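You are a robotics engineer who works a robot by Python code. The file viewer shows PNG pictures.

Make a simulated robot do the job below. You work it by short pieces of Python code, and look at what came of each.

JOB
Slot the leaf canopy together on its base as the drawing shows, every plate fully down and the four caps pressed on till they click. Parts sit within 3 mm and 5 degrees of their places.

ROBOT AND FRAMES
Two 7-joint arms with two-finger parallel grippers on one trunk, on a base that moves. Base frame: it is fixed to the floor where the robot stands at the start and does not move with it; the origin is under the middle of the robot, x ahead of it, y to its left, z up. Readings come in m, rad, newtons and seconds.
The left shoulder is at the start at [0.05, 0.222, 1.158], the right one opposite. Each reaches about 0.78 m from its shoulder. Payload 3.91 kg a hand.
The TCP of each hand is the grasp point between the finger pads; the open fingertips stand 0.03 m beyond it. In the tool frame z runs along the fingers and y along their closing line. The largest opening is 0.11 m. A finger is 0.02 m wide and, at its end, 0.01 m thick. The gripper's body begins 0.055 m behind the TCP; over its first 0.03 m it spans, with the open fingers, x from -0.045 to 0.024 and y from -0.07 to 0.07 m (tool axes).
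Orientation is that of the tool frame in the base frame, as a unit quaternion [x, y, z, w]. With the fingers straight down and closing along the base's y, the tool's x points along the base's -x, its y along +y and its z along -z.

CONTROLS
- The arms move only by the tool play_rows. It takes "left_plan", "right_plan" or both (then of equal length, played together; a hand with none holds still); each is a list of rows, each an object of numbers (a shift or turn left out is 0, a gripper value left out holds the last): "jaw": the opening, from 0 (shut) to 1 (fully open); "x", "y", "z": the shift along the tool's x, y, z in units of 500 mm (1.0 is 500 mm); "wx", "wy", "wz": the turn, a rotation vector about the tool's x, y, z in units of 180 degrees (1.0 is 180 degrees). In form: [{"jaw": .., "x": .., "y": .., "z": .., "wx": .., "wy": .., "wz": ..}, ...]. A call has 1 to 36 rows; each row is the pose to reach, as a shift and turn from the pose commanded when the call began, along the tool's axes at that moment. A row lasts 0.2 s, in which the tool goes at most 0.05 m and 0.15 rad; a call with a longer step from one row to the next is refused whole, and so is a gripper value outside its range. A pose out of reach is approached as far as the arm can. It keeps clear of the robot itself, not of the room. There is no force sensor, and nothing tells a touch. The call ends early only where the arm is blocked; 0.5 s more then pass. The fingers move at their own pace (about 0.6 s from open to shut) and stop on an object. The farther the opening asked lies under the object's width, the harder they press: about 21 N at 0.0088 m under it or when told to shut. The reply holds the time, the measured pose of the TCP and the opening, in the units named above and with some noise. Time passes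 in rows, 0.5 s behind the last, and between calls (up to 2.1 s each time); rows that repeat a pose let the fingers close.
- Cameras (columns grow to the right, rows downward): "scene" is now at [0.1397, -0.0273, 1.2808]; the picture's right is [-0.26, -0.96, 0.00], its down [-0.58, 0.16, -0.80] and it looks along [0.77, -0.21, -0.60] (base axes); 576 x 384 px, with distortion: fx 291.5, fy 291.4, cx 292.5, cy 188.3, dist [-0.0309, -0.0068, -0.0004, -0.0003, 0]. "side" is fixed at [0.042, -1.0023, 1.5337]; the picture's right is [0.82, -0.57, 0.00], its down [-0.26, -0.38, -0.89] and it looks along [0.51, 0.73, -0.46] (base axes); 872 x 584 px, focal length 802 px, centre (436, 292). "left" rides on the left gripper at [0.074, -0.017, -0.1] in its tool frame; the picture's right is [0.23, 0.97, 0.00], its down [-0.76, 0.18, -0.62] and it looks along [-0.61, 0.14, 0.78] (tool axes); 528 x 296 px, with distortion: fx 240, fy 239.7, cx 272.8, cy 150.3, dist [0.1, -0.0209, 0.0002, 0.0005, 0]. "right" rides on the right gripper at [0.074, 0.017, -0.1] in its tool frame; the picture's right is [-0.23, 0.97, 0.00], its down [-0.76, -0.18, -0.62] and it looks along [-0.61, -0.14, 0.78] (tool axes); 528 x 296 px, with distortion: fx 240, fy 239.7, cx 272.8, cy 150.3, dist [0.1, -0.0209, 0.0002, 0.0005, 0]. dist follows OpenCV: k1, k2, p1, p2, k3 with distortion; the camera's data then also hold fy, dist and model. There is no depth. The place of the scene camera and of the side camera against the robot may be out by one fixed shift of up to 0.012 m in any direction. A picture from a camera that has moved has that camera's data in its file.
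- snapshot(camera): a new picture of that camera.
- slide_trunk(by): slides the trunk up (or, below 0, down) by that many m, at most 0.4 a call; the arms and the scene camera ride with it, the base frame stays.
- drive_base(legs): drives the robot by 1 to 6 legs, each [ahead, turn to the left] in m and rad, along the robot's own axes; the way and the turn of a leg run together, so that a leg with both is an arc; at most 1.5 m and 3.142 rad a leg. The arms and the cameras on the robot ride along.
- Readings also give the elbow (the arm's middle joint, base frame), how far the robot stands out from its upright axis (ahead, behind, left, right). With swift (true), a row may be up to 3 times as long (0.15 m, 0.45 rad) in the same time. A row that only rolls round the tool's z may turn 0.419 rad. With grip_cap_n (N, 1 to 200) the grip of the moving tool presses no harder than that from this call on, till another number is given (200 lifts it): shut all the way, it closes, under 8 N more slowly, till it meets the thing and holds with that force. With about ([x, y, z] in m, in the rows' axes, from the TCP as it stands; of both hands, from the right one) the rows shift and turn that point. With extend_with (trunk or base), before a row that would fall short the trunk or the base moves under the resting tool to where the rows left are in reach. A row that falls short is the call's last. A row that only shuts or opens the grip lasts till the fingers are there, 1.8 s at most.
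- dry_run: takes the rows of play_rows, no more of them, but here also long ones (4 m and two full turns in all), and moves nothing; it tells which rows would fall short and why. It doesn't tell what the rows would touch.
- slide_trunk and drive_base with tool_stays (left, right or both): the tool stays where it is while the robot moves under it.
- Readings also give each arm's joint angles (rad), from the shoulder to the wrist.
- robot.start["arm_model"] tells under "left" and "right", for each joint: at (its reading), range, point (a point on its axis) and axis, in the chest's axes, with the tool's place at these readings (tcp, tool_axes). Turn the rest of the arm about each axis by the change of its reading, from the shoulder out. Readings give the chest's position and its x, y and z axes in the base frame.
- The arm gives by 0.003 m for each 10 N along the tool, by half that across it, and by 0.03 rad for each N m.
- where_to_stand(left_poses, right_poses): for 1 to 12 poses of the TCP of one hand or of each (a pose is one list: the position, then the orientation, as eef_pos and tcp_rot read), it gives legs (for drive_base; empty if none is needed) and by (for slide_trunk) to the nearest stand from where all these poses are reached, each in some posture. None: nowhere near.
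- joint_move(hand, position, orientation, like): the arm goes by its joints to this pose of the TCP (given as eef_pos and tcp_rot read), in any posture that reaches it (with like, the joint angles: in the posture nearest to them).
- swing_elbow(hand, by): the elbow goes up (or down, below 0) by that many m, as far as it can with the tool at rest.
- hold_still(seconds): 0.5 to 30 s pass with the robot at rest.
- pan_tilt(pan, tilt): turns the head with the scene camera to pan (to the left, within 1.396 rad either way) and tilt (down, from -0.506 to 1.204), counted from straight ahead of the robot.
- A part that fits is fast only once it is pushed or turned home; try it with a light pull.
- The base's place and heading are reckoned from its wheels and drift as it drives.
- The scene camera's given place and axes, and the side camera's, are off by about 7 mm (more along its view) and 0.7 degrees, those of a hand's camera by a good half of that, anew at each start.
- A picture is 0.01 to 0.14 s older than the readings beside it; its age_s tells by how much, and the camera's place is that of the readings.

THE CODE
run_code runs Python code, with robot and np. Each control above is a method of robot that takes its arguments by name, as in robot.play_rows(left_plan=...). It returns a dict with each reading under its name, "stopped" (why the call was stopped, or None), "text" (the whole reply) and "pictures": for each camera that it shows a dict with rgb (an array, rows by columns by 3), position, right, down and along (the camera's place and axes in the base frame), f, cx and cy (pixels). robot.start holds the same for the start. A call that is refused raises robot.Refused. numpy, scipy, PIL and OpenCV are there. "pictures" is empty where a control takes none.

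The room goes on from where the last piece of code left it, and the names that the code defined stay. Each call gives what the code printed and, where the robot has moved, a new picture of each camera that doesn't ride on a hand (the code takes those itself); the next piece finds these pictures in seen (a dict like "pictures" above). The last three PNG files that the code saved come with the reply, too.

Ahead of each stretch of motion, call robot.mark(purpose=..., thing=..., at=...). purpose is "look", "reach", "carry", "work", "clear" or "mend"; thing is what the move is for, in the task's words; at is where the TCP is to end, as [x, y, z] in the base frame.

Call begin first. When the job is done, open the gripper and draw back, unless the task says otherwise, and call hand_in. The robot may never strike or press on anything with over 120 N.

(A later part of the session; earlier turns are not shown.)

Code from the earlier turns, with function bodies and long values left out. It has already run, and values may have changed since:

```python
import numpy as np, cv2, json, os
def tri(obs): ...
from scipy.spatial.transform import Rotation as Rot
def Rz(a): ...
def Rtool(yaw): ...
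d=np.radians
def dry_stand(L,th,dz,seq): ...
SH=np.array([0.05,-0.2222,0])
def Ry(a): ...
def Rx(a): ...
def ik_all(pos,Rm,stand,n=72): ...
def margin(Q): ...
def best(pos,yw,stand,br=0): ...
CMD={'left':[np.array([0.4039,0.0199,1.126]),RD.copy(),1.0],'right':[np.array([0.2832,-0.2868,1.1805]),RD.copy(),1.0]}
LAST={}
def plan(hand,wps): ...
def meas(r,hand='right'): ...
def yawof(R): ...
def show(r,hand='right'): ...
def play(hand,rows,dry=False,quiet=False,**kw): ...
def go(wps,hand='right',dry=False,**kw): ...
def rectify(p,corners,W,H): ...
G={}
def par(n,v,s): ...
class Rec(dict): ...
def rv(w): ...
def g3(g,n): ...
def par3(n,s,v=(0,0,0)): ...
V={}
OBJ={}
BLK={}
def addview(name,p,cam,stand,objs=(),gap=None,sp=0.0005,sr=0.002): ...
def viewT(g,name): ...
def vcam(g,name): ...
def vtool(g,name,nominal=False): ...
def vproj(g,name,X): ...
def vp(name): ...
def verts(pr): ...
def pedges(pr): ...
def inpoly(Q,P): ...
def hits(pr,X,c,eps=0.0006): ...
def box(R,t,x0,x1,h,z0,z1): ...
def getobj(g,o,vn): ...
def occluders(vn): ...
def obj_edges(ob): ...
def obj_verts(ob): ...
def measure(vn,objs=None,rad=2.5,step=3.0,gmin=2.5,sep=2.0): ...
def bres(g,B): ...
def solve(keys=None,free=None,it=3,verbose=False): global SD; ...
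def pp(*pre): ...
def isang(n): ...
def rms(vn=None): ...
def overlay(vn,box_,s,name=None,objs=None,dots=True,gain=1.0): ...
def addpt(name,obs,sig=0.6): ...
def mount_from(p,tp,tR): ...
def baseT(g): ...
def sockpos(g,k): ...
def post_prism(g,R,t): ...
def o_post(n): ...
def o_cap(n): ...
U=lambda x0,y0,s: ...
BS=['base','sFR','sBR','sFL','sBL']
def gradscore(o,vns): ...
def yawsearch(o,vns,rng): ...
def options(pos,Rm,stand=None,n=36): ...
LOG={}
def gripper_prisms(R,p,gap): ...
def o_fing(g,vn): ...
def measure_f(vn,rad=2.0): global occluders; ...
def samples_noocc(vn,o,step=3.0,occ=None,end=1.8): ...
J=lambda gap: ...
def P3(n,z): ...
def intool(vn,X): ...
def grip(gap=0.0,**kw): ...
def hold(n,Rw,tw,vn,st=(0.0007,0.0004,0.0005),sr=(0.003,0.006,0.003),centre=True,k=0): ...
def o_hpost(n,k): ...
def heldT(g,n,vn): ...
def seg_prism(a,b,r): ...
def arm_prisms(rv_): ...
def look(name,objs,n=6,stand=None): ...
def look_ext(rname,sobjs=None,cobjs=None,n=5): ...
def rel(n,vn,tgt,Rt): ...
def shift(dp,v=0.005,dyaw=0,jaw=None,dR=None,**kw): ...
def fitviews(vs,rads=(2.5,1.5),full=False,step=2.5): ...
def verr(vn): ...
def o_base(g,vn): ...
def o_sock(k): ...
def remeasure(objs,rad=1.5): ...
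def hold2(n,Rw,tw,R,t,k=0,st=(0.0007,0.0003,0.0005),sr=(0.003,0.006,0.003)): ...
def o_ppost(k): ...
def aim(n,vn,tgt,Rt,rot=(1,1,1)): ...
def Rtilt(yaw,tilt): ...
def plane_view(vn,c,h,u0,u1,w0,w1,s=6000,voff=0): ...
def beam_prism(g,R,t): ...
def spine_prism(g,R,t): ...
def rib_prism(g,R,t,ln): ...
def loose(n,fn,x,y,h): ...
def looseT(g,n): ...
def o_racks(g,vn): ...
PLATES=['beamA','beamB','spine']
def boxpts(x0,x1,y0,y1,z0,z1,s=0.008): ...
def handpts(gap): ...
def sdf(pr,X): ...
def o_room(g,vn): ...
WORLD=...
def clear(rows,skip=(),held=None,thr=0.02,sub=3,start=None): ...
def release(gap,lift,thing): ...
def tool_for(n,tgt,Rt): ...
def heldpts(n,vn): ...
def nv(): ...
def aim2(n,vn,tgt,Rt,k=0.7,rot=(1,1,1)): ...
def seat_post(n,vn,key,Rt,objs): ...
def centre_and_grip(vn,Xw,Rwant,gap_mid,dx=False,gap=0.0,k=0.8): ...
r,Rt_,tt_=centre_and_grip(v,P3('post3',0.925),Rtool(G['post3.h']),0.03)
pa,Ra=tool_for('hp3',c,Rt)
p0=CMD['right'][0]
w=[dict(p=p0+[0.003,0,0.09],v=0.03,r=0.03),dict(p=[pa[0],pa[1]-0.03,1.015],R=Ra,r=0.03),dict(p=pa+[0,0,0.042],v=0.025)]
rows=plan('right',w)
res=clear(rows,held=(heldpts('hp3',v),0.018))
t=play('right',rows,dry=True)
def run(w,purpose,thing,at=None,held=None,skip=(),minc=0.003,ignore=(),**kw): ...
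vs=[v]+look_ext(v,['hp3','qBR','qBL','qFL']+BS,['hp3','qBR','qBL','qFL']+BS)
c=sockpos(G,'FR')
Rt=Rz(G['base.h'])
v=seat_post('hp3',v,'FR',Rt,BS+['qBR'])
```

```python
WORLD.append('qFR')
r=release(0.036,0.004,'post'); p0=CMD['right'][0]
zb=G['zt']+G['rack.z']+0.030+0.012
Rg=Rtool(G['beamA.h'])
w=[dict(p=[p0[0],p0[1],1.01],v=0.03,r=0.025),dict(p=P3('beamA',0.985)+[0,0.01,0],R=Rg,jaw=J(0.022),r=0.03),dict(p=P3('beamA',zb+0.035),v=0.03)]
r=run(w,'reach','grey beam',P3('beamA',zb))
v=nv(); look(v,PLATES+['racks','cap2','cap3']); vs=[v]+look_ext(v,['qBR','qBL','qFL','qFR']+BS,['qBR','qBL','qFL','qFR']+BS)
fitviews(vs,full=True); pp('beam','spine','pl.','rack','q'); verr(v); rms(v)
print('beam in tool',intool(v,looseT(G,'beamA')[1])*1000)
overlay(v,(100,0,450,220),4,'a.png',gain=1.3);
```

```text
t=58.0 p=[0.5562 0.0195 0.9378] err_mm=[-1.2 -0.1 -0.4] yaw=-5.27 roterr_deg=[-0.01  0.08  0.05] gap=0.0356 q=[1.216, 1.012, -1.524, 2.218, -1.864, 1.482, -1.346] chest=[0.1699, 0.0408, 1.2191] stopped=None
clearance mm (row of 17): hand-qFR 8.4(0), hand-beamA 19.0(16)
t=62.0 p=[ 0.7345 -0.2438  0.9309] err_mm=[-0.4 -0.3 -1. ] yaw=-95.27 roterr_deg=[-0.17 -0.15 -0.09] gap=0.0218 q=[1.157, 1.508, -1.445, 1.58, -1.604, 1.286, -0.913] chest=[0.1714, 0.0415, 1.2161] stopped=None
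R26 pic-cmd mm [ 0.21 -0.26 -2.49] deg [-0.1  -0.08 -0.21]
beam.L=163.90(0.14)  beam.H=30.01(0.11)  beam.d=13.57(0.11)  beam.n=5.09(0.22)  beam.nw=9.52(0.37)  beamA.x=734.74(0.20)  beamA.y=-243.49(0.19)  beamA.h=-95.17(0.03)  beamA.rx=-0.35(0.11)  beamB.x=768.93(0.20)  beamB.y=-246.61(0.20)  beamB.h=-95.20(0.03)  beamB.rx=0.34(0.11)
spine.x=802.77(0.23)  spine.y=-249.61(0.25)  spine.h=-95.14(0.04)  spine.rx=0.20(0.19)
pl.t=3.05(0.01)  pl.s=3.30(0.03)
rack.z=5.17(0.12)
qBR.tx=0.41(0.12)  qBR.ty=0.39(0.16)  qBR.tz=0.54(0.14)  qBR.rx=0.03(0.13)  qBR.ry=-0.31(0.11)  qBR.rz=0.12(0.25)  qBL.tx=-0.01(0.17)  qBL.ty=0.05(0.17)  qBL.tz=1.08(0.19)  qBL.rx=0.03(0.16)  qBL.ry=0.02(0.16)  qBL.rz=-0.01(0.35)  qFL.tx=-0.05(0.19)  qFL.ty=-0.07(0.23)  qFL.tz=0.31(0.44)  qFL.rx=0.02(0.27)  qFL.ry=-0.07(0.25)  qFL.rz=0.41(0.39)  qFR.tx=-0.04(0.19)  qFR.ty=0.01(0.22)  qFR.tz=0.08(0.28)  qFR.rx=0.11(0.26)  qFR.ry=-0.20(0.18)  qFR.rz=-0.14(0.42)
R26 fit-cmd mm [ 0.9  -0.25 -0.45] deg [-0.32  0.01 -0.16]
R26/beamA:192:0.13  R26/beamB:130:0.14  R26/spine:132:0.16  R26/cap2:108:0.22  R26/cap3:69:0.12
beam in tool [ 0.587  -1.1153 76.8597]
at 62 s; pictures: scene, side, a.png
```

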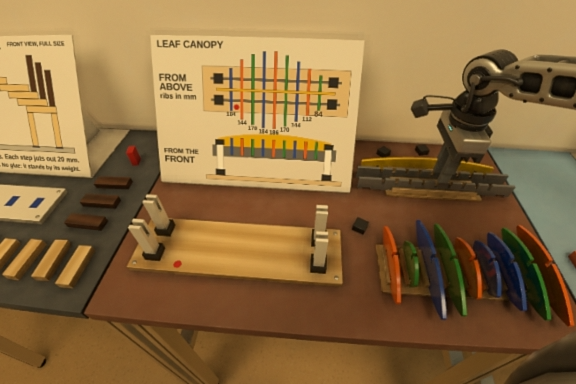

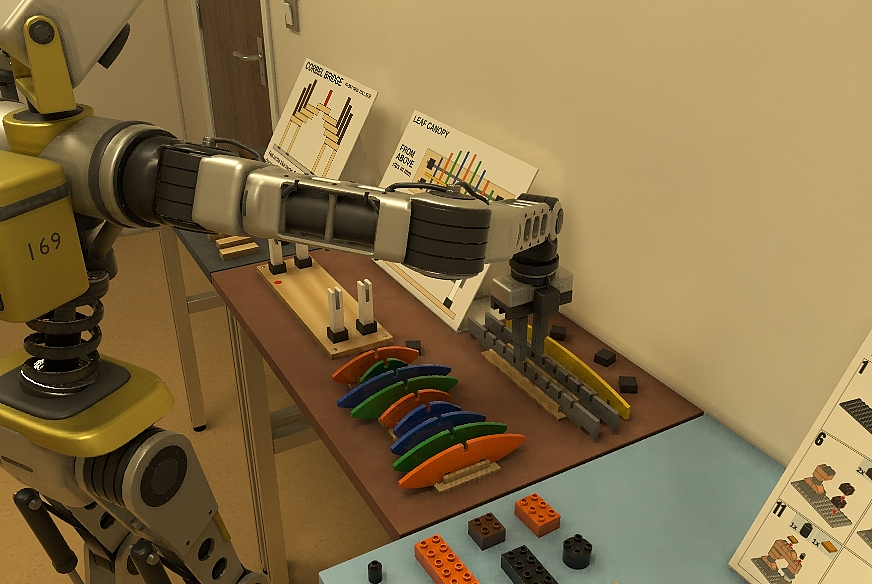

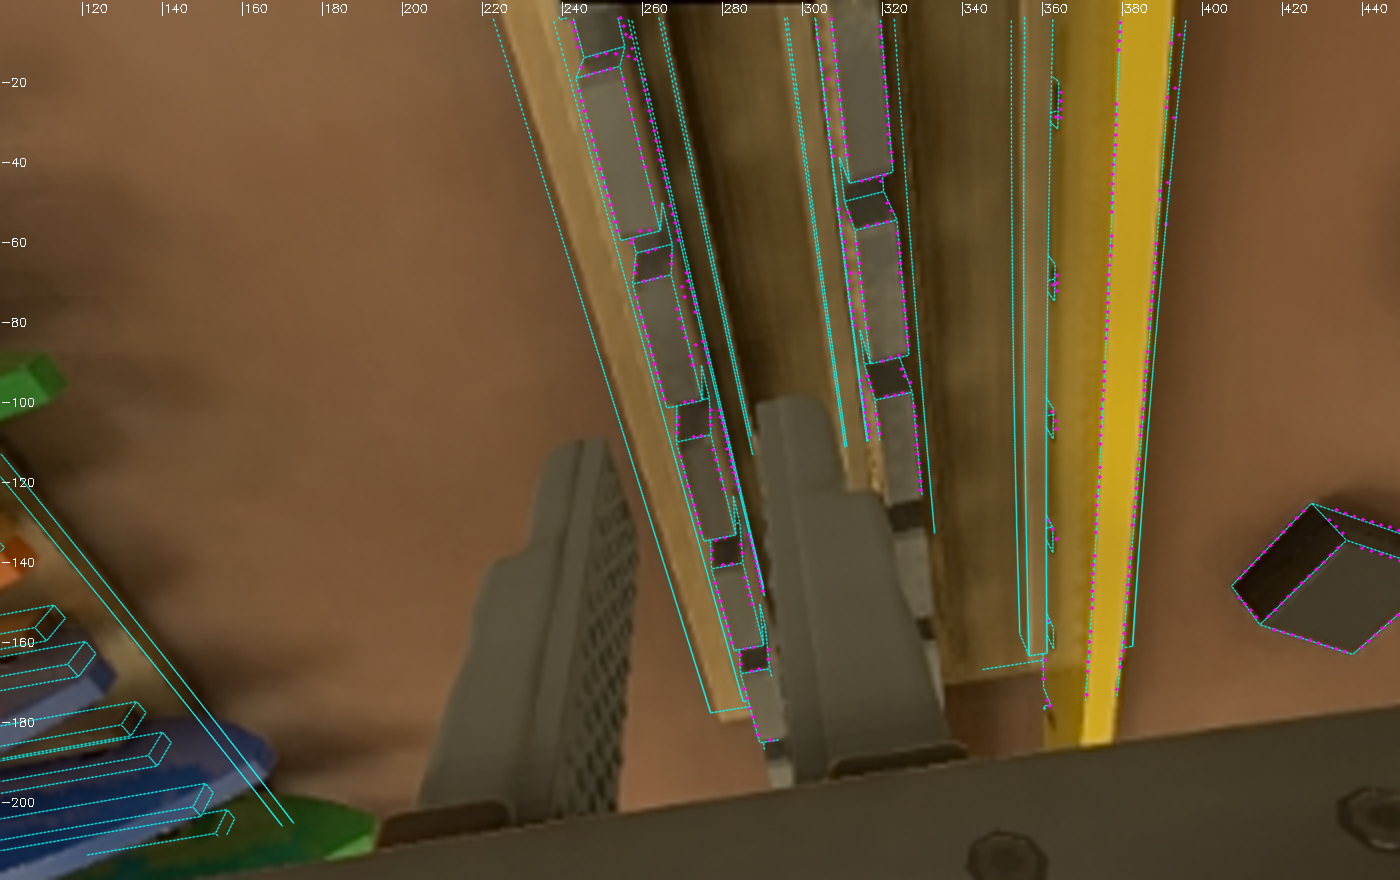

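```python
_look3=look
def look(name,objs,n=6,stand=None,contact=False):
    _look3(name,objs,n,stand); R,t=vtool(G,name,True); L=LOG[name]
    ps=[t,L['read'][0]]+([] if contact else [L['cmd'][0]]); Rs=[R,L['read'][1]]+([] if contact else [L['cmd'][1]])
    par3(name+'.t',0.0006 if contact else 0.0005,np.mean(ps,0)-t); par3(name+'.r',0.0018,np.mean([Rot.from_matrix(x@R.T).as_rotvec() for x in Rs],0))
def cmd_for(vn,p,R,k=0.7):
    """command that should bring the tool to (p,R), given the tracking error seen in vn"""
    Rf,tf=vtool(G,vn); pc,Rc=LOG[vn]['cmd']
    return p-k*(tf-pc),rv(-k*Rot.from_matrix(Rf@Rc.T).as_rotvec())@R
def o_held(n,fn):
    OBJ[n]=lambda g,vn:dict(prisms=[fn(g,*heldT(g,n,vn))])
def pick_plate(n,vn,dz,fn,ctx,gap=0.018):
    Rw,tw=looseT(G,n); Rg=Rtool(G[n+'.h']); pg=tw+Rw@[0,0,dz]; pc,Rc=cmd_for(vn,pg,Rg)
    rows=plan('right',[dict(p=pc+[0,0,0.02],R=Rc,v=0.02,r=0.005),dict(p=pc,v=0.015)]); clear(rows,thr=0.008)
    play('right',rows); play('right',[(pc,Rc,0.0),(pc,Rc,0.0)])
    h='h'+n; hold2(h,Rw,tw,Rg,pg,st=(0.001,0.0004,0.0007),sr=(0.004,0.006,0.003)); o_held(h,fn); WORLD.remove(n)
    v=nv(); look(v,[h]+ctx); fitviews([v]); pp(h); rms(v); verr(v); return v
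v=pick_plate('beamA',v,0.042,beam_prism,['beamB','spine','cap2','cap3','racks'])
overlay(v,(100,0,450,220),4,'a.png',gain=1.3);
```

```text
clearance mm (row of 4): hand-racks 6.0(3), hand-beamA 7.4(3)
t=63.2 p=[ 0.7344 -0.2432  0.8976] err_mm=[0.  0.1 0.7] yaw=-95.43 roterr_deg=[-0.06  0.   -0.37] gap=0.0218 q=[1.094, 1.475, -1.478, 1.539, -1.602, 1.185, -0.92] chest=[0.1714, 0.0415, 1.2161] stopped=None
t=63.9 p=[ 0.7344 -0.2432  0.8975] err_mm=[0.  0.1 0.6] yaw=-94.94 roterr_deg=[-0.06  0.    0.12] gap=0.0057 q=[1.094, 1.475, -1.478, 1.539, -1.602, 1.185, -0.925] chest=[0.1714, 0.0414, 1.2161] stopped=None
hbeamA in hand [ 0.   -0.26 42.  ] [ 0.35 -0.    0.  ]
R27 pic-cmd mm [ 0.01 -0.64 -0.83] deg [ 0.03 -0.09  0.02]
hbeamA.tx=-0.25(0.20)  hbeamA.ty=-0.13(0.07)  hbeamA.tz=43.24(0.31)  hbeamA.rx=-0.14(0.10)  hbeamA.ry=-0.34(0.29)  hbeamA.rz=0.14(0.09)
R27/hbeamA:149:0.13  R27/beamB:207:0.20  R27/spine:147:0.11  R27/cap2:60:0.19  R27/cap3:22:0.10
R27 fit-cmd mm [ 0.17 -0.18  1.  ] deg [ 0.01  0.05 -0.03]
at 64 s; pictures: scene, side, a.png
```

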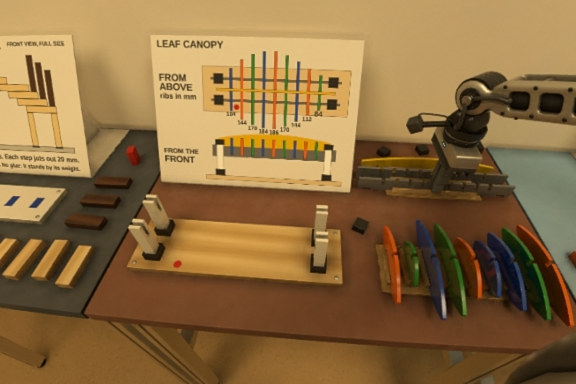

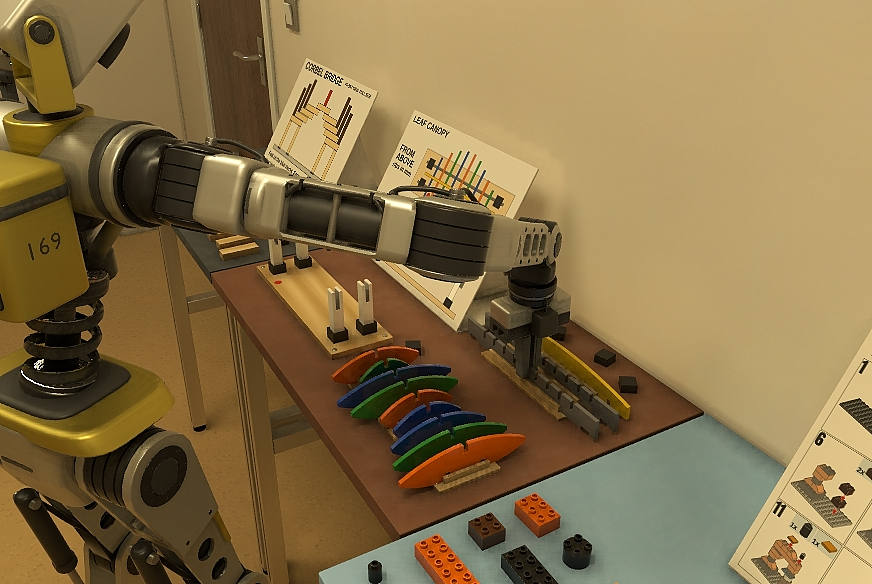

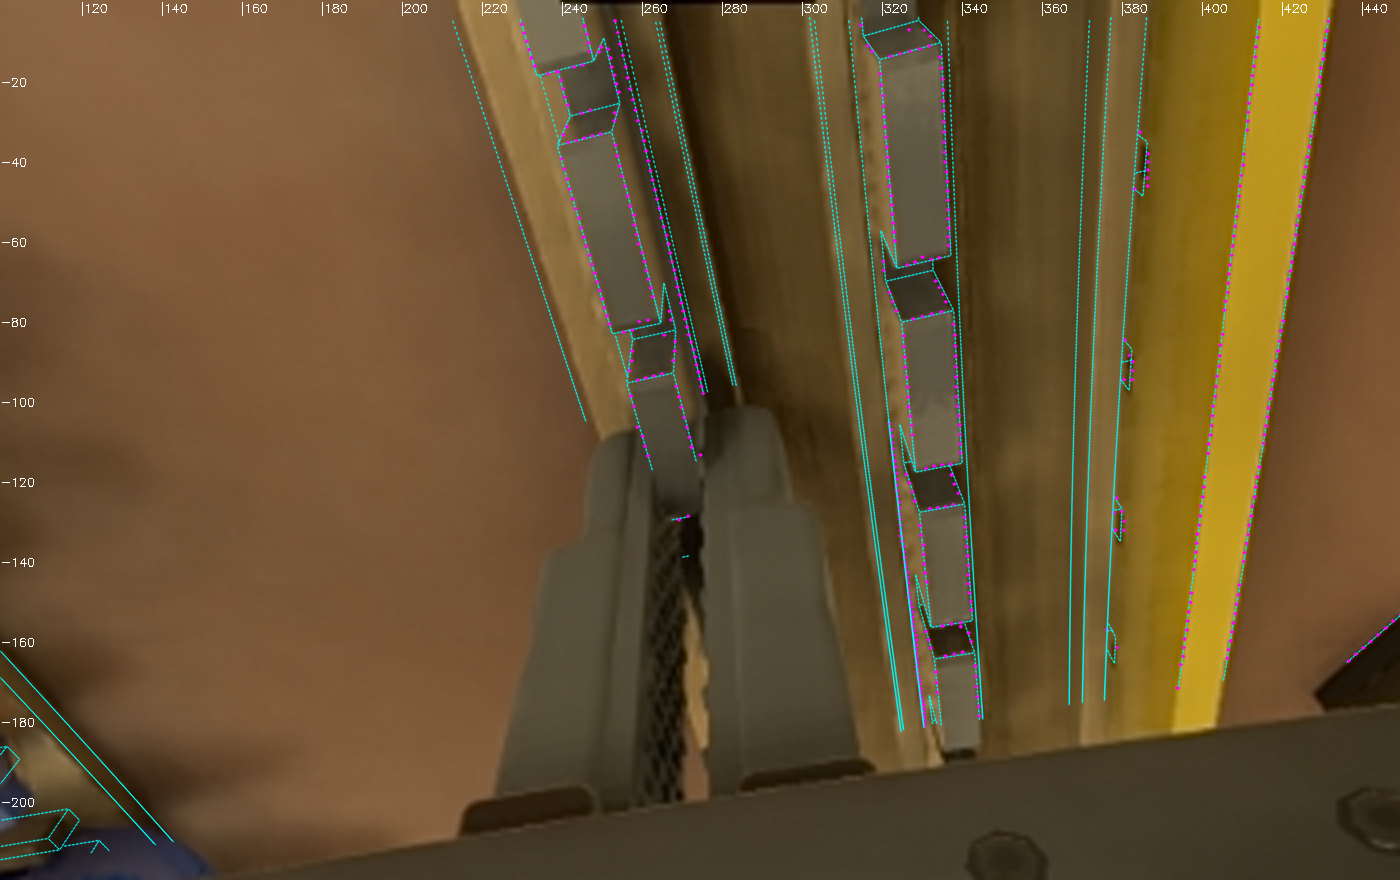

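```python
def link(h,n,vn):
    def f(g):
        R,t=heldT(g,h,vn); Rw,tw=looseT(g,n); e=Rw.T@(t-tw)
        return np.array([e[0]/0.0002,e[2]/0.00015,R[2,0]/0.0005,e[1]/0.0006,(Rw[:,1]@R[:,0])/0.004])
    BLK[(vn,h+'link')]=dict(kind='c',fn=f)
link('hbeamA','beamA',v); fitviews([v],(1.5,),full=True); pp('hbeamA')
def postT(g,k):
    R,_=baseT(g); n='q'+k; return R@rv(g3(g,n+'.r')),sockpos(g,k)+R@g3(g,n+'.t')
def post_top(k):
    R,t=postT(G,k); return t+R@[0,0,G['post.H']]
def beam_target(row):
    a,b=post_top(row+'L'),post_top(row+'R'); h=np.arctan2(*(b-a)[[1,0]]); c=(a+b)/2
    return c-[0,0,G['post.d']+G['beam.n']],Rz(h)
c,Rt=beam_target('B'); print(c,np.degrees(np.arctan2(Rt[1,0],Rt[0,0])),G['post.d'],G['post.H'],c[2]-baseT(G)[1][2])
pa,Ra=tool_for('hbeamA',c,Rt); p0=CMD['right'][0]; ent=G['post.d']+G['beam.n']
w=[dict(p=p0+[0,0,0.03],v=0.015,r=0.01),dict(p=[0.69,-0.22,1.02],R=Ra,v=0.035,r=0.05),dict(p=[0.61,-0.1,1.025],r=0.05),dict(p=[pa[0],pa[1],1.02],r=0.02),dict(p=pa+[0,0,ent+0.012],v=0.015)]
r=run(w,'carry','grey beam',pa,held=(heldpts('hbeamA',v),0.006),ignore=('racks','table'))
QS=['qBR','qBL','qFL','qFR']
v=nv(); look(v,['hbeamA']+QS+BS); vs=[v]+look_ext(v,['hbeamA']+QS+BS,['hbeamA']+QS+BS)
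overlay(vs[1],(250,190,410,350),7,'b.png',gain=1.2); overlay(vs[2],(110,150,360,290),5.5,'c.png',gain=1.2);overlay(v,(100,0,450,220),4,'a.png',gain=1.3);
```

```text
hbeamA.tx=-0.14(0.13)  hbeamA.ty=-0.11(0.07)  hbeamA.tz=43.09(0.31)  hbeamA.rx=-0.15(0.10)  hbeamA.ry=-0.24(0.07)  hbeamA.rz=0.14(0.08)
[0.6206 0.1581 0.9133] -95.17164967895137 0.0317022974088893 0.08852051912345801 0.052543034700548
clearance mm (row of 16): held-racks -0.4(0), held-table 6.6(0), hand-racks 7.7(0), held-qBL 11.7(15), held-qBR 12.3(15), held-board 14.9(2), hand-beamB 18.7(0), hand-table 19.7(0)
t=67.5 p=[0.6214 0.1576 1.0043] err_mm=[ 0.6 -0.4 -0.8] yaw=-95.03 roterr_deg=[-0.16  0.11  0.  ] gap=0.0057 q=[1.407, 0.557, -1.438, 1.696, -1.7, 1.63, 0.133] chest=[0.1718, 0.0426, 1.2196] stopped=None
R28 pic-cmd mm [ 1.31 -1.16 -0.51] deg [-0.    0.   -0.09]
at 68 s; pictures: scene, side, b.png, c.png, a.png
```

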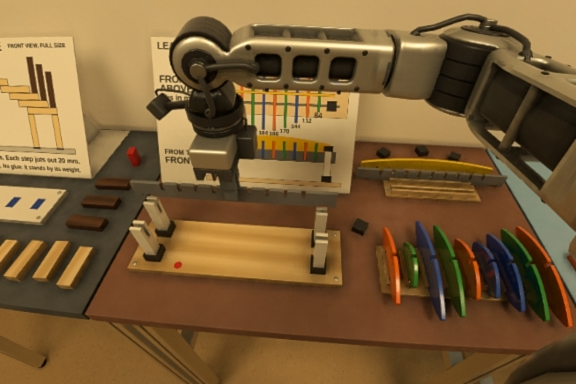

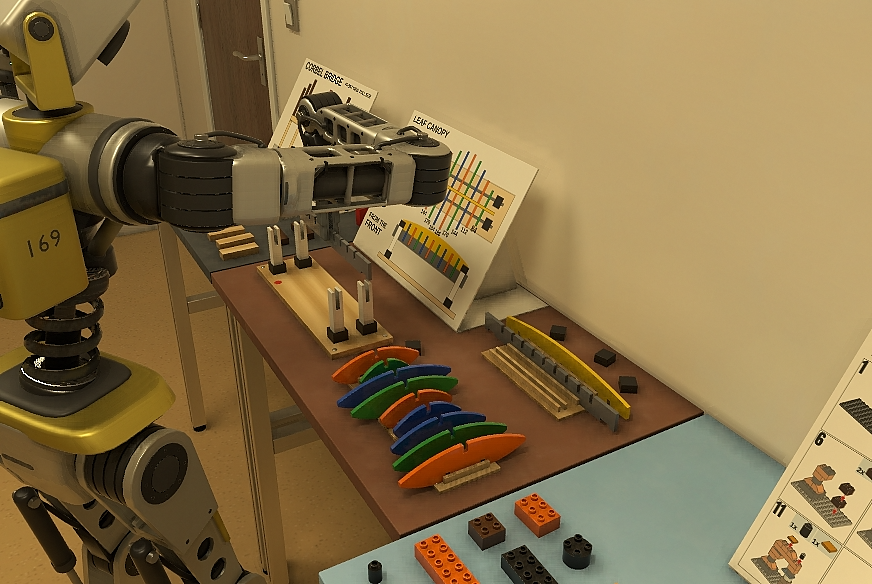

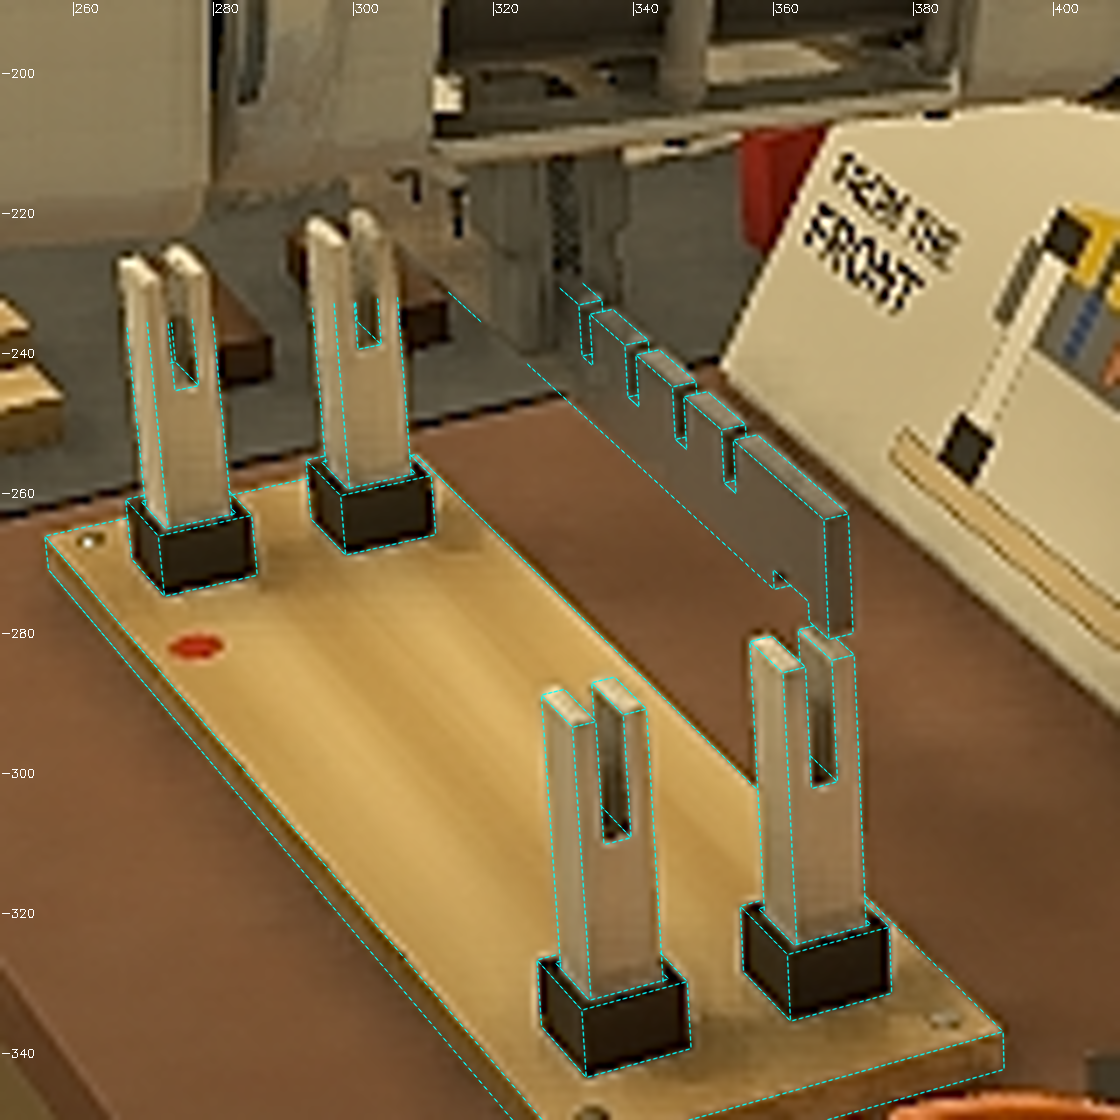

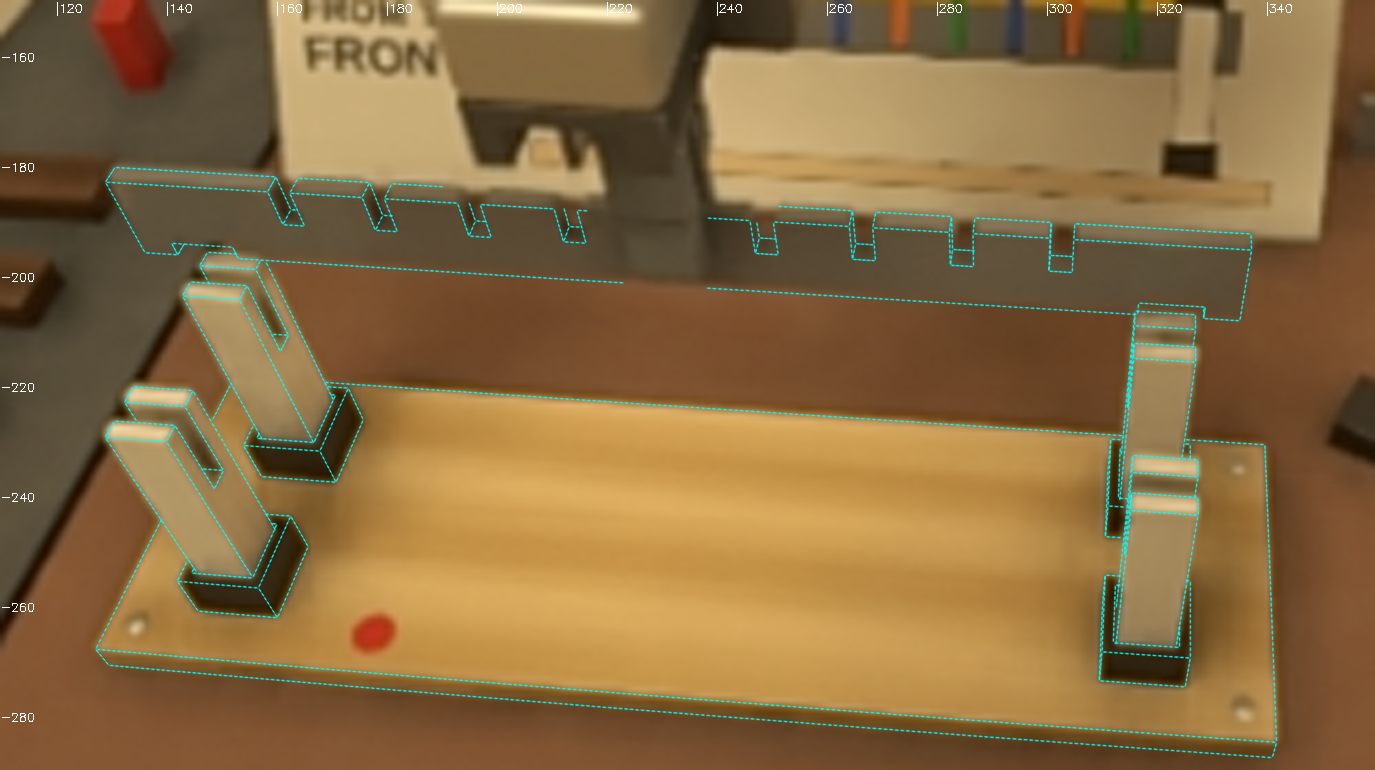

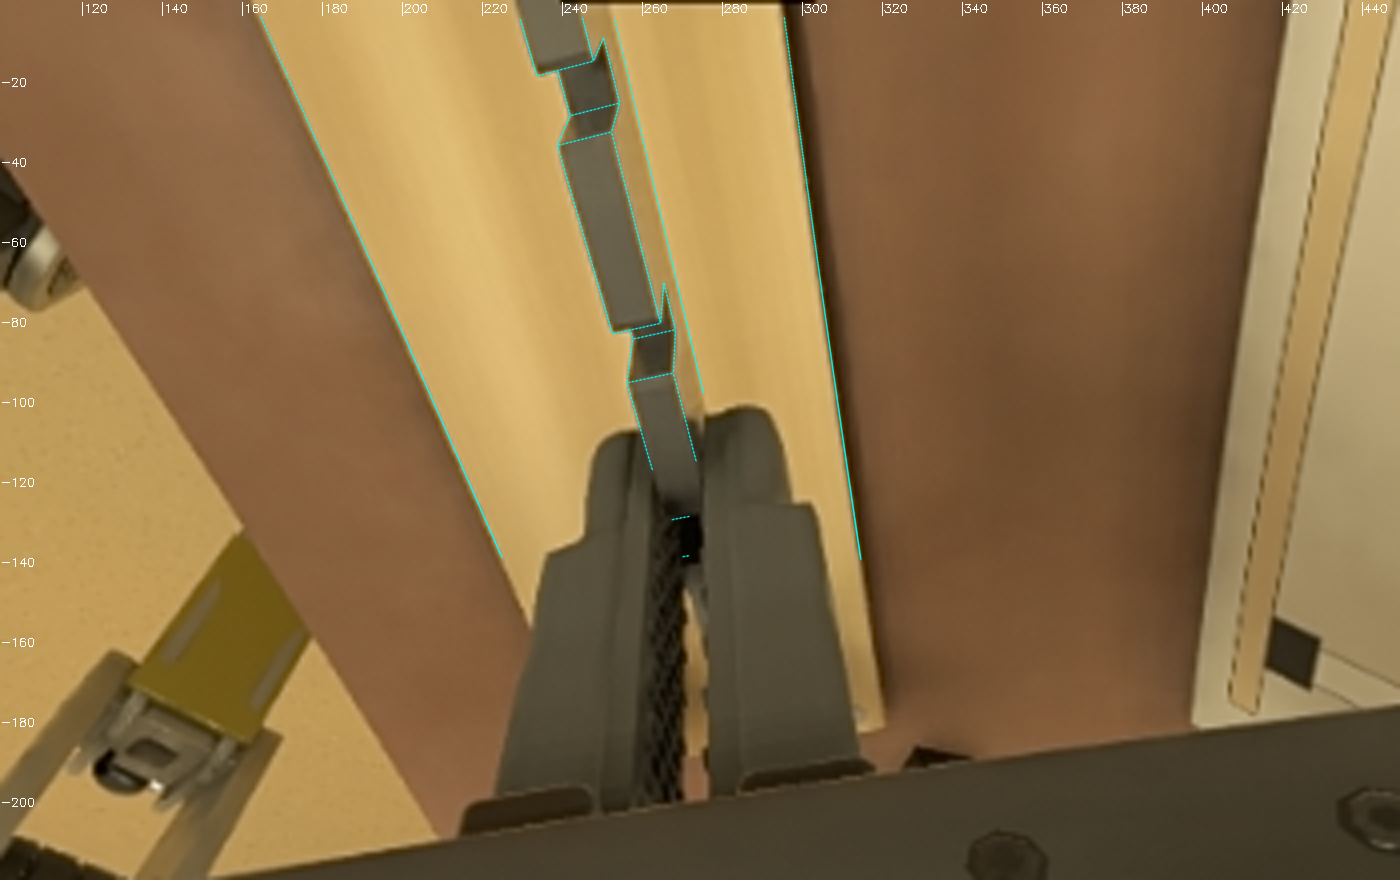

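```python
def arm_prisms(rv_):
    R,t=vtool(G,rv_); el=np.array(V[rv_]['elbow']); wr=t-0.19*R[:,2]
    sh=np.array(LAST['chest position'])+np.array(LAST['chest axes']).T@SH
    def sp_(a,b,r): 
        R_,t_,P_,h_=seg_prism(a,b,r); L=np.linalg.norm(b-a); return [box(R_@Rz(k*np.pi/4),t_,-r*.72,r*.72,r*.72,-r*.8,L+r*.8) for k in(0,1)]
    return gripper_prisms(R,t,V[rv_]['gap'])+[box(R,t,-0.048,0.028,0.06,-0.12,-0.048),box(R,t+R@[0,0.017,0],0.03,0.105,0.025,-0.14,-0.08),box(R,t,-0.042,0.042,0.042,-0.24,-0.11)]+sp_(wr,el,0.052)+sp_(el,sh,0.062)
for vn in vs[1:]: V[vn]['extra']=arm_prisms(v)
fitviews(vs,(2,1.5),full=True); [rms(x) for x in vs]; verr(v); pp('hbeamA','q')
def ends(h,vn,row):
    R,t=heldT(G,h,vn); out=[]
    for k,s in (('L',-1),('R',1)):
        e=Rz(G['base.h']).T@(t+R@[s*0.144,0,0]-post_top(row+k)); out.append(e); print(row+k,'across, along, beam bottom above post top (mm)',np.round(e*1000,2))
    return out
ends('hbeamA',v,'B'); c,Rt=beam_target('B'); rel('hbeamA',v,c,Rt)
overlay(vs[1],(250,190,410,350),7,'b.png',gain=1.2); overlay(vs[2],(110,150,360,290),5.5,'c.png',gain=1.2);
```

```text
R28/hbeamA:152:0.15  R28/base:161:0.06
S28/hbeamA:65:0.07  S28/qBR:68:0.19  S28/qBL:47:0.14  S28/qFL:45:0.16  S28/qFR:69:0.14  S28/base:191:0.07  S28/sFR:17:0.03  S28/sBR:17:0.09  S28/sFL:13:0.05  S28/sBL:12:0.06
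C28/hbeamA:192:0.12  C28/qBR:27:0.17  C28/qBL:54:0.14  C28/qFL:57:0.09  C28/qFR:31:0.11  C28/base:253:0.11  C28/sFR:16:0.07  C28/sBR:6:0.08  C28/sFL:14:0.07  C28/sBL:13:0.08
R28 fit-cmd mm [ 1.1  -0.77 -0.14] deg [-0.03  0.03 -0.06]
hbeamA.tx=-0.03(0.12)  hbeamA.ty=-0.21(0.05)  hbeamA.tz=42.87(0.29)  hbeamA.rx=0.04(0.07)  hbeamA.ry=-0.26(0.06)  hbeamA.rz=0.14(0.05)
qBR.tx=0.42(0.11)  qBR.ty=0.40(0.15)  qBR.tz=0.47(0.14)  qBR.rx=0.03(0.13)  qBR.ry=-0.33(0.10)  qBR.rz=0.14(0.23)  qBL.tx=0.00(0.15)  qBL.ty=0.02(0.17)  qBL.tz=0.86(0.18)  qBL.rx=-0.02(0.15)  qBL.ry=-0.01(0.15)  qBL.rz=0.18(0.30)  qFL.tx=-0.11(0.16)  qFL.ty=-0.14(0.22)  qFL.tz=0.37(0.31)  qFL.rx=0.04(0.23)  qFL.ry=-0.16(0.18)  qFL.rz=0.52(0.32)  qFR.tx=0.02(0.15)  qFR.ty=0.03(0.19)  qFR.tz=0.08(0.22)  qFR.rx=0.14(0.21)  qFR.ry=-0.25(0.15)  qFR.rz=-0.34(0.34)
BL across, along, beam bottom above post top (mm) [ 1.25 -0.38 11.92]
BR across, along, beam bottom above post top (mm) [ 0.94 -0.87 12.62]
hbeamA rel mm [ 0.63  1.09 49.02] deg [-0.21 -0.06 -0.06]
at 68 s; pictures: b.png, c.png
```

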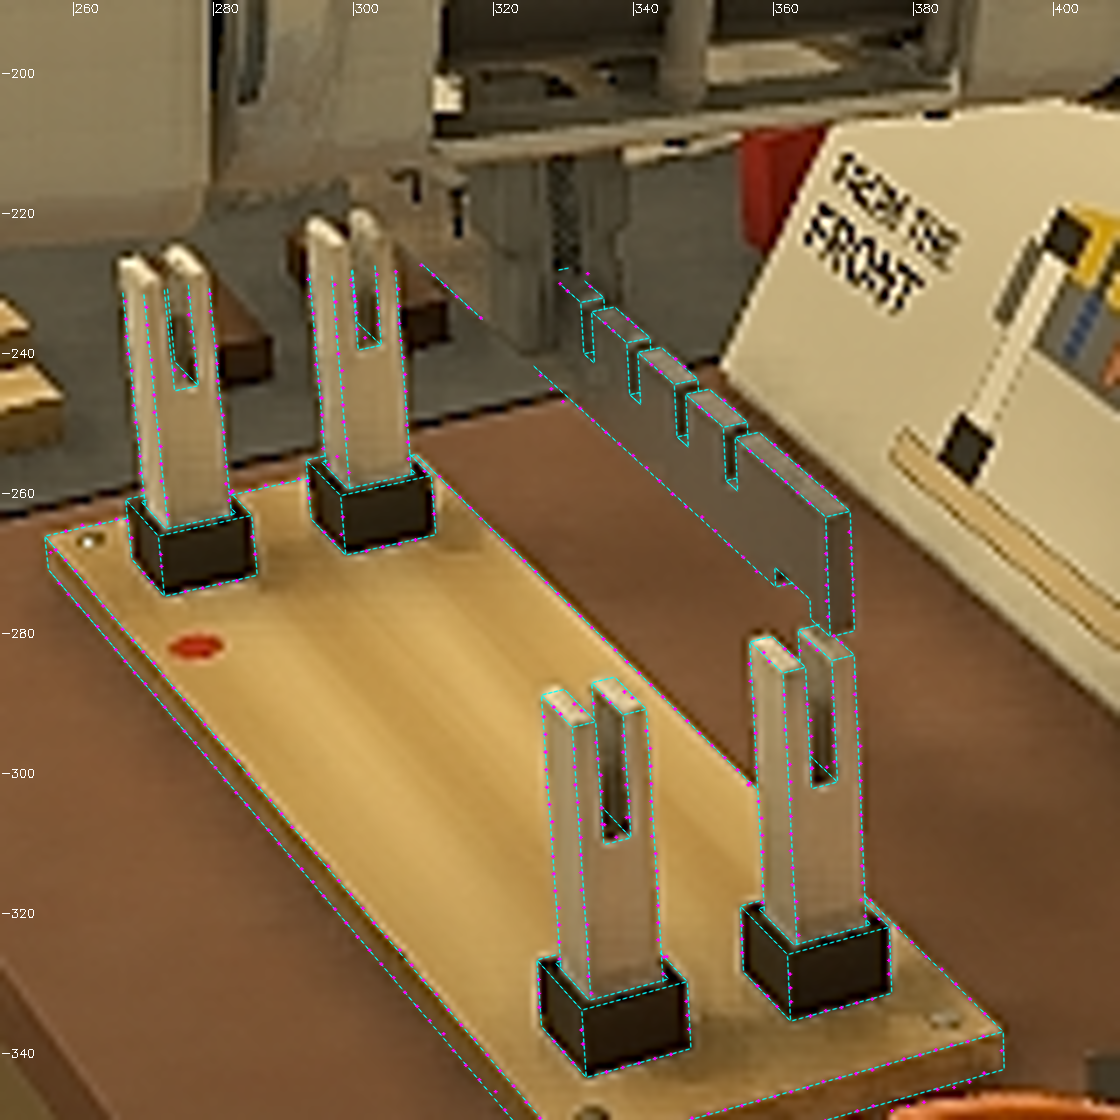

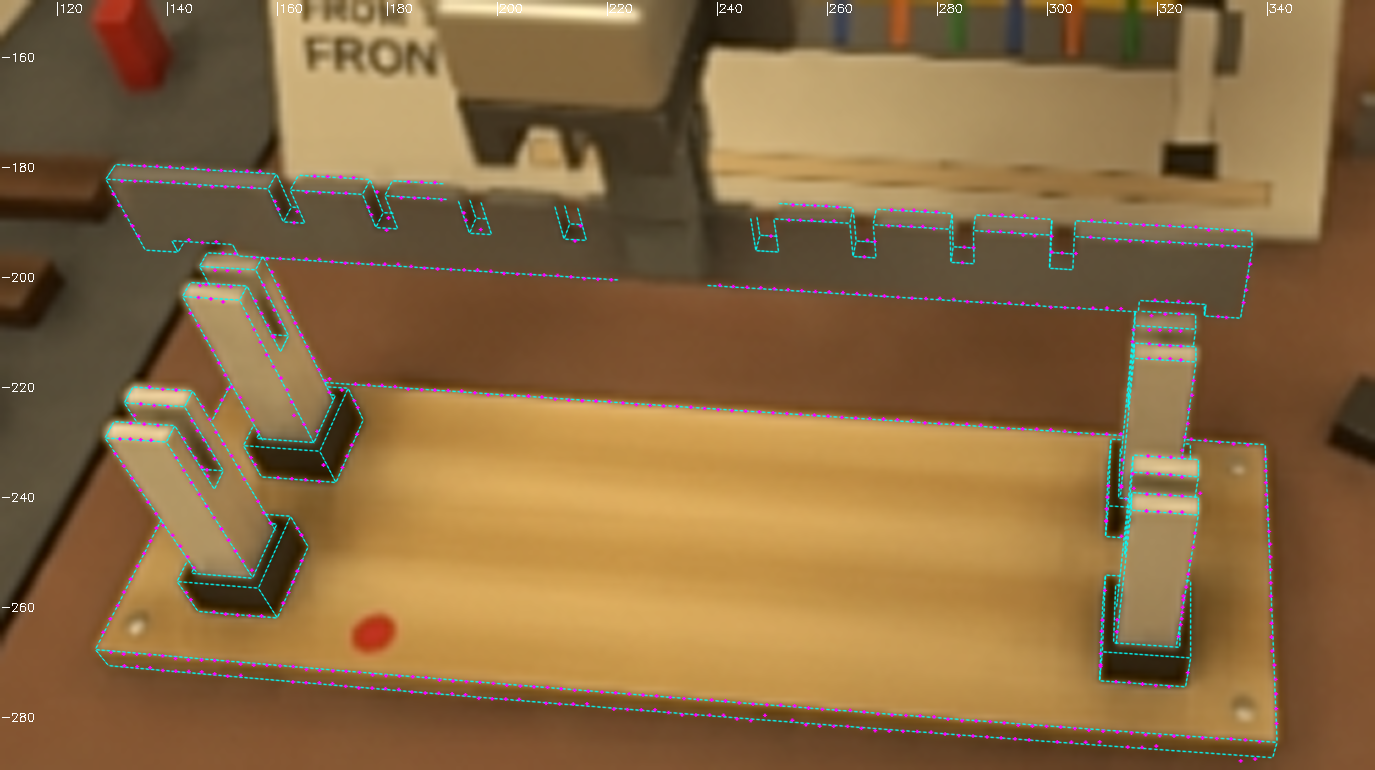

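```python
ent=G['post.d']+G['beam.n']
pa,Ra=aim2('hbeamA',v,c,Rt,k=0.85)
r=go([dict(p=pa+[0,0,ent+0.003],R=Ra,v=0.006,r=0.002),dict(p=pa+[0,0,ent-0.005-0.004],v=0.004)])
def rehold(h,st=(0.0003,0.0002,0.0005),sr=(0.002,0.01,0.002)):
    n=h+'i'; par3(n+'.t',st,g3(G,h+'.t')); par3(n+'.r',sr,g3(G,h+'.r')); return n
def beam_check(h,row,ctx):
    h2=rehold(h); o_held(h2,beam_prism)
    v=nv(); look(v,[h2]+ctx,contact=True); vs=[v]+look_ext(v,[h2]+ctx,[h2]+ctx)
    fitviews(vs,(2,1.5)); verr(v); pp(h2+'.'); e=ends(h2,v,row); return h2,v,vs,e
h,v,vs,e=beam_check('hbeamA','B',QS+BS)
overlay(vs[1],(250,190,410,350),7,'b.png',gain=1.2); overlay(vs[2],(110,150,360,290),5.5,'c.png',gain=1.2);
```

```text
t=69.2 p=[0.62   0.1591 0.9841] err_mm=[0.3 0.5 0.2] yaw=-95.03 roterr_deg=[-0.2   0.33 -0.06] gap=0.0057 q=[1.372, 0.55, -1.459, 1.686, -1.733, 1.593, 0.131] chest=[0.1718, 0.0427, 1.2196] stopped=None
R29 pic-cmd mm [ 1.12  0.93 -0.24] deg [-0.11  0.2  -0.12]
R29 fit-cmd mm [ 1.   -0.13  0.15] deg [-0.07  0.33 -0.06]
hbeamAi.tx=-0.01(0.09)  hbeamAi.ty=-0.25(0.04)  hbeamAi.tz=42.80(0.15)  hbeamAi.rx=0.15(0.07)  hbeamAi.ry=-0.29(0.10)  hbeamAi.rz=0.08(0.04)
BL across, along, beam bottom above post top (mm) [-0.4   0.75 -9.07]
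BR across, along, beam bottom above post top (mm) [-0.11  0.26 -8.24]
at 69 s; pictures: scene, side, b.png, c.png
```

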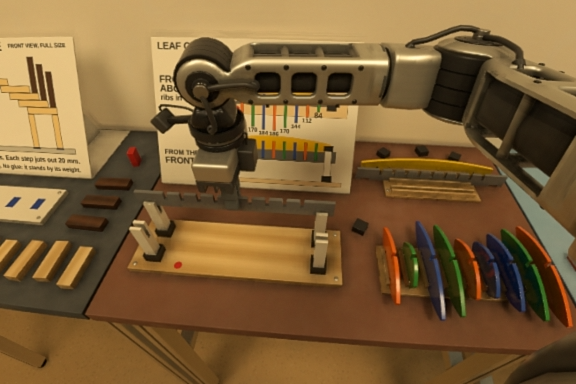

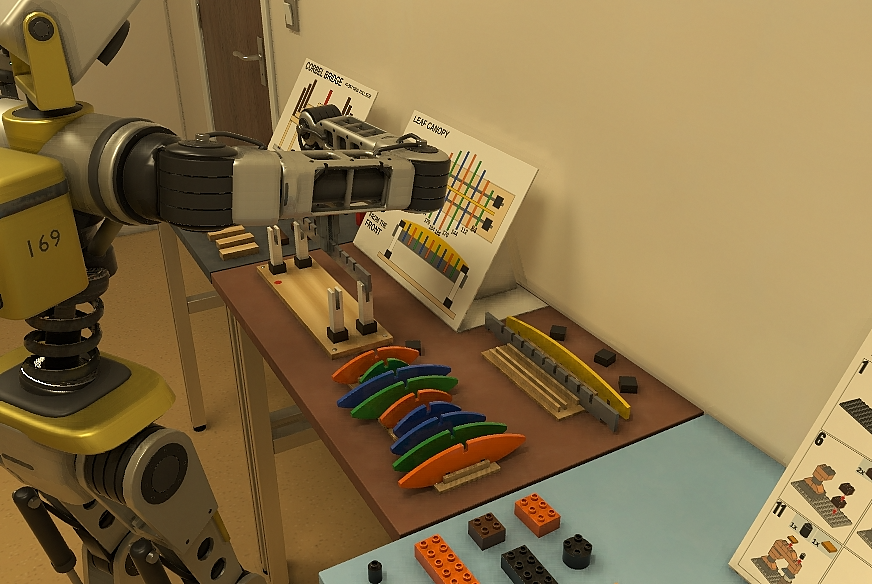

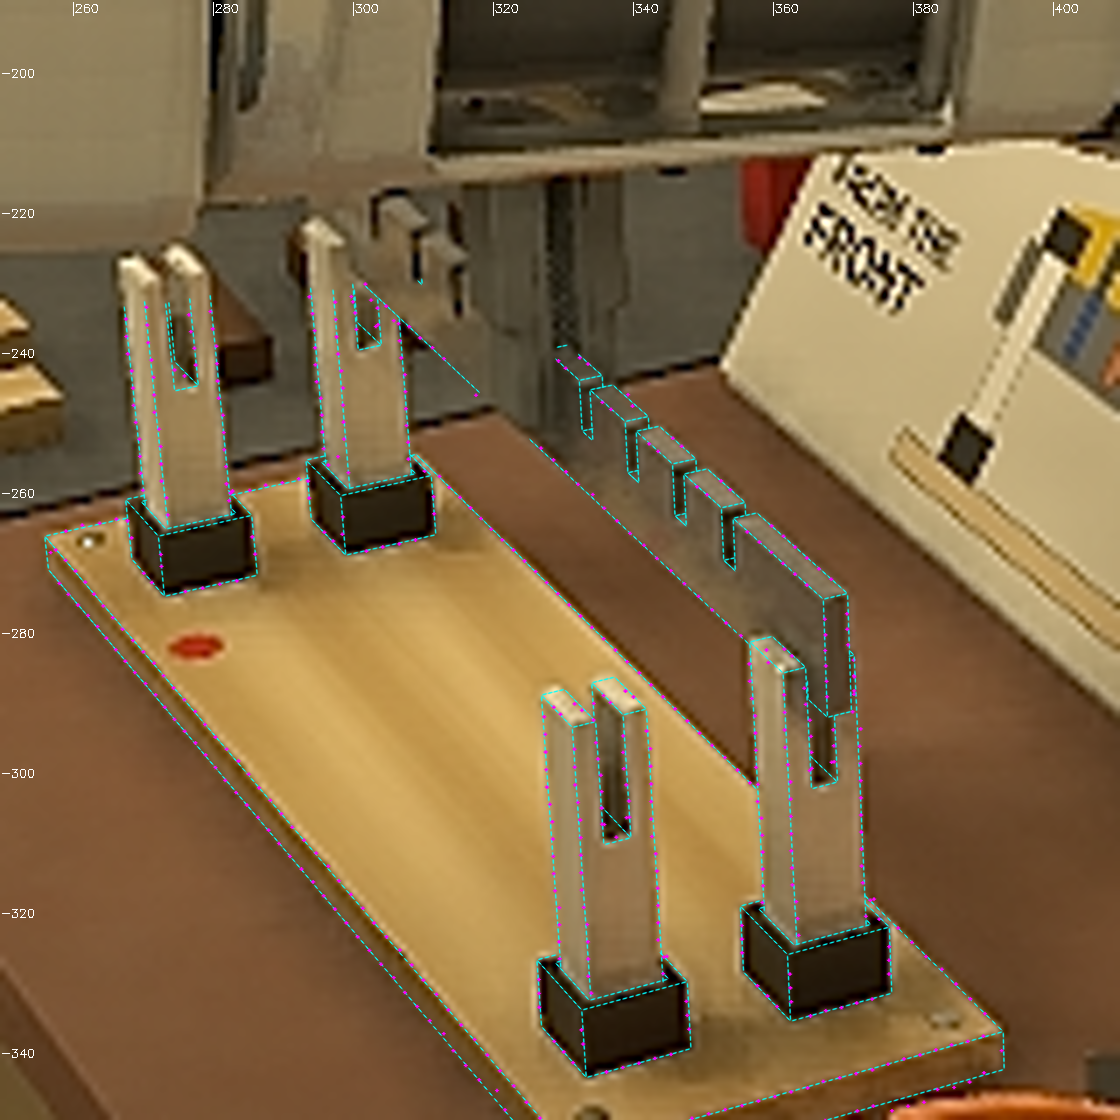

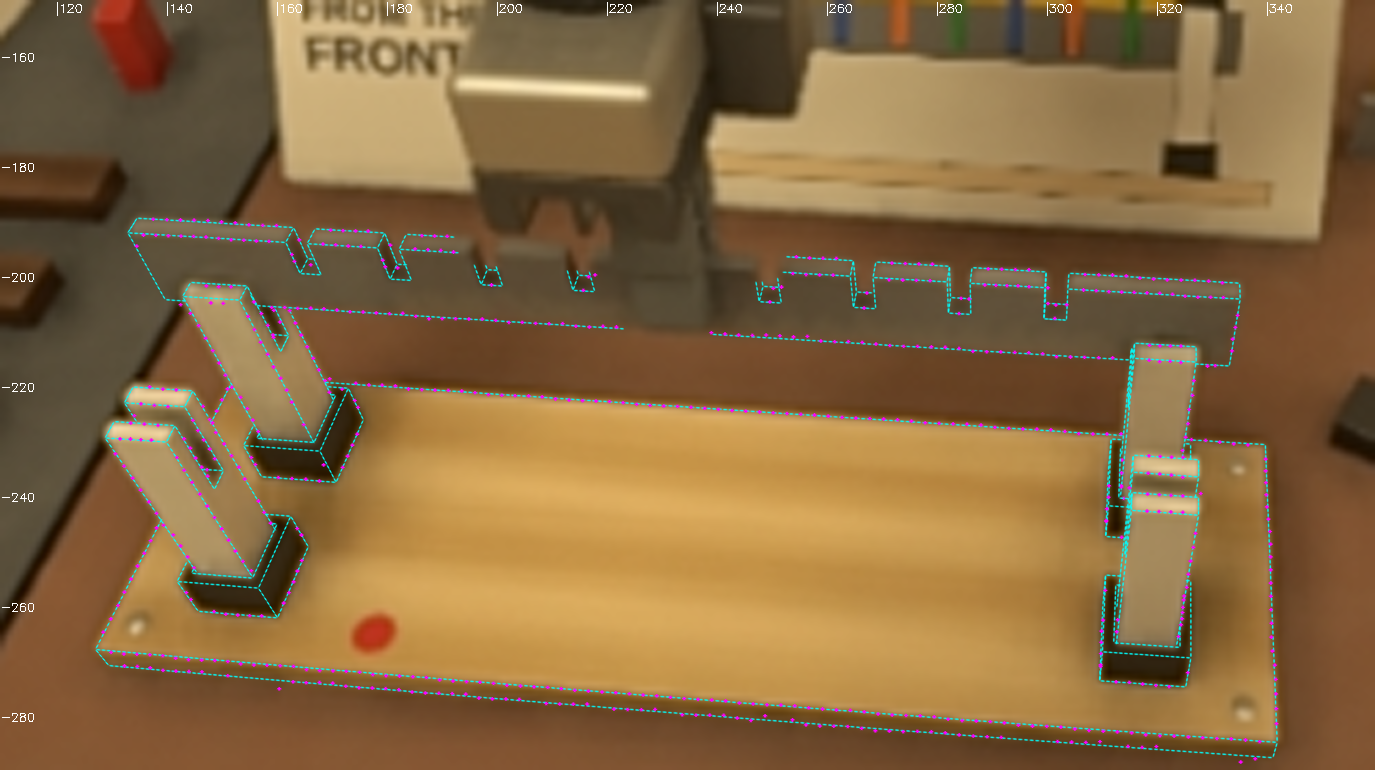

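```python
pa,Ra=aim2(h,v,c,Rt,k=1.0,rot=(0,0,0)); pa=pa+0.15*(CMD['right'][0]-pa)*[1,1,0]
robot.mark(purpose='work',thing='grey beam',at=pa.tolist())
r=go([dict(p=pa+[0,0,0.008],v=0.008,r=0.002),dict(p=pa+[0,0,-0.0025],v=0.004)])
h,v,vs,e=beam_check(h,'B',QS+BS); print(ent)
overlay(vs[1],(250,190,410,350),7,'b.png',gain=1.2); overlay(vs[2],(110,150,360,290),5.5,'c.png',gain=1.2);
```

```text
t=70.8 p=[0.6204 0.1578 0.9561] err_mm=[ 0.5 -0.3  2.8] yaw=-95.03 roterr_deg=[-0.21  0.17 -0.06] gap=0.0058 q=[1.325, 0.548, -1.485, 1.669, -1.782, 1.543, 0.12] chest=[0.1714, 0.0425, 1.2197] stopped=None
R30 pic-cmd mm [ 0.4  -1.03  3.17] deg [-0.12  0.2  -0.14]
R30 fit-cmd mm [ 0.82 -0.34  2.59] deg [-0.08  0.13 -0.06]
hbeamAii.tx=0.07(0.09)  hbeamAii.ty=-0.26(0.04)  hbeamAii.tz=42.45(0.13)  hbeamAii.rx=0.20(0.07)  hbeamAii.ry=-0.30(0.10)  hbeamAii.rz=0.12(0.04)
BL across, along, beam bottom above post top (mm) [ -0.09   0.19 -36.89]
BR across, along, beam bottom above post top (mm) [ -0.03  -0.3  -36.04]
0.0367505823467452
at 71 s; pictures: scene, side, b.png, c.png
```

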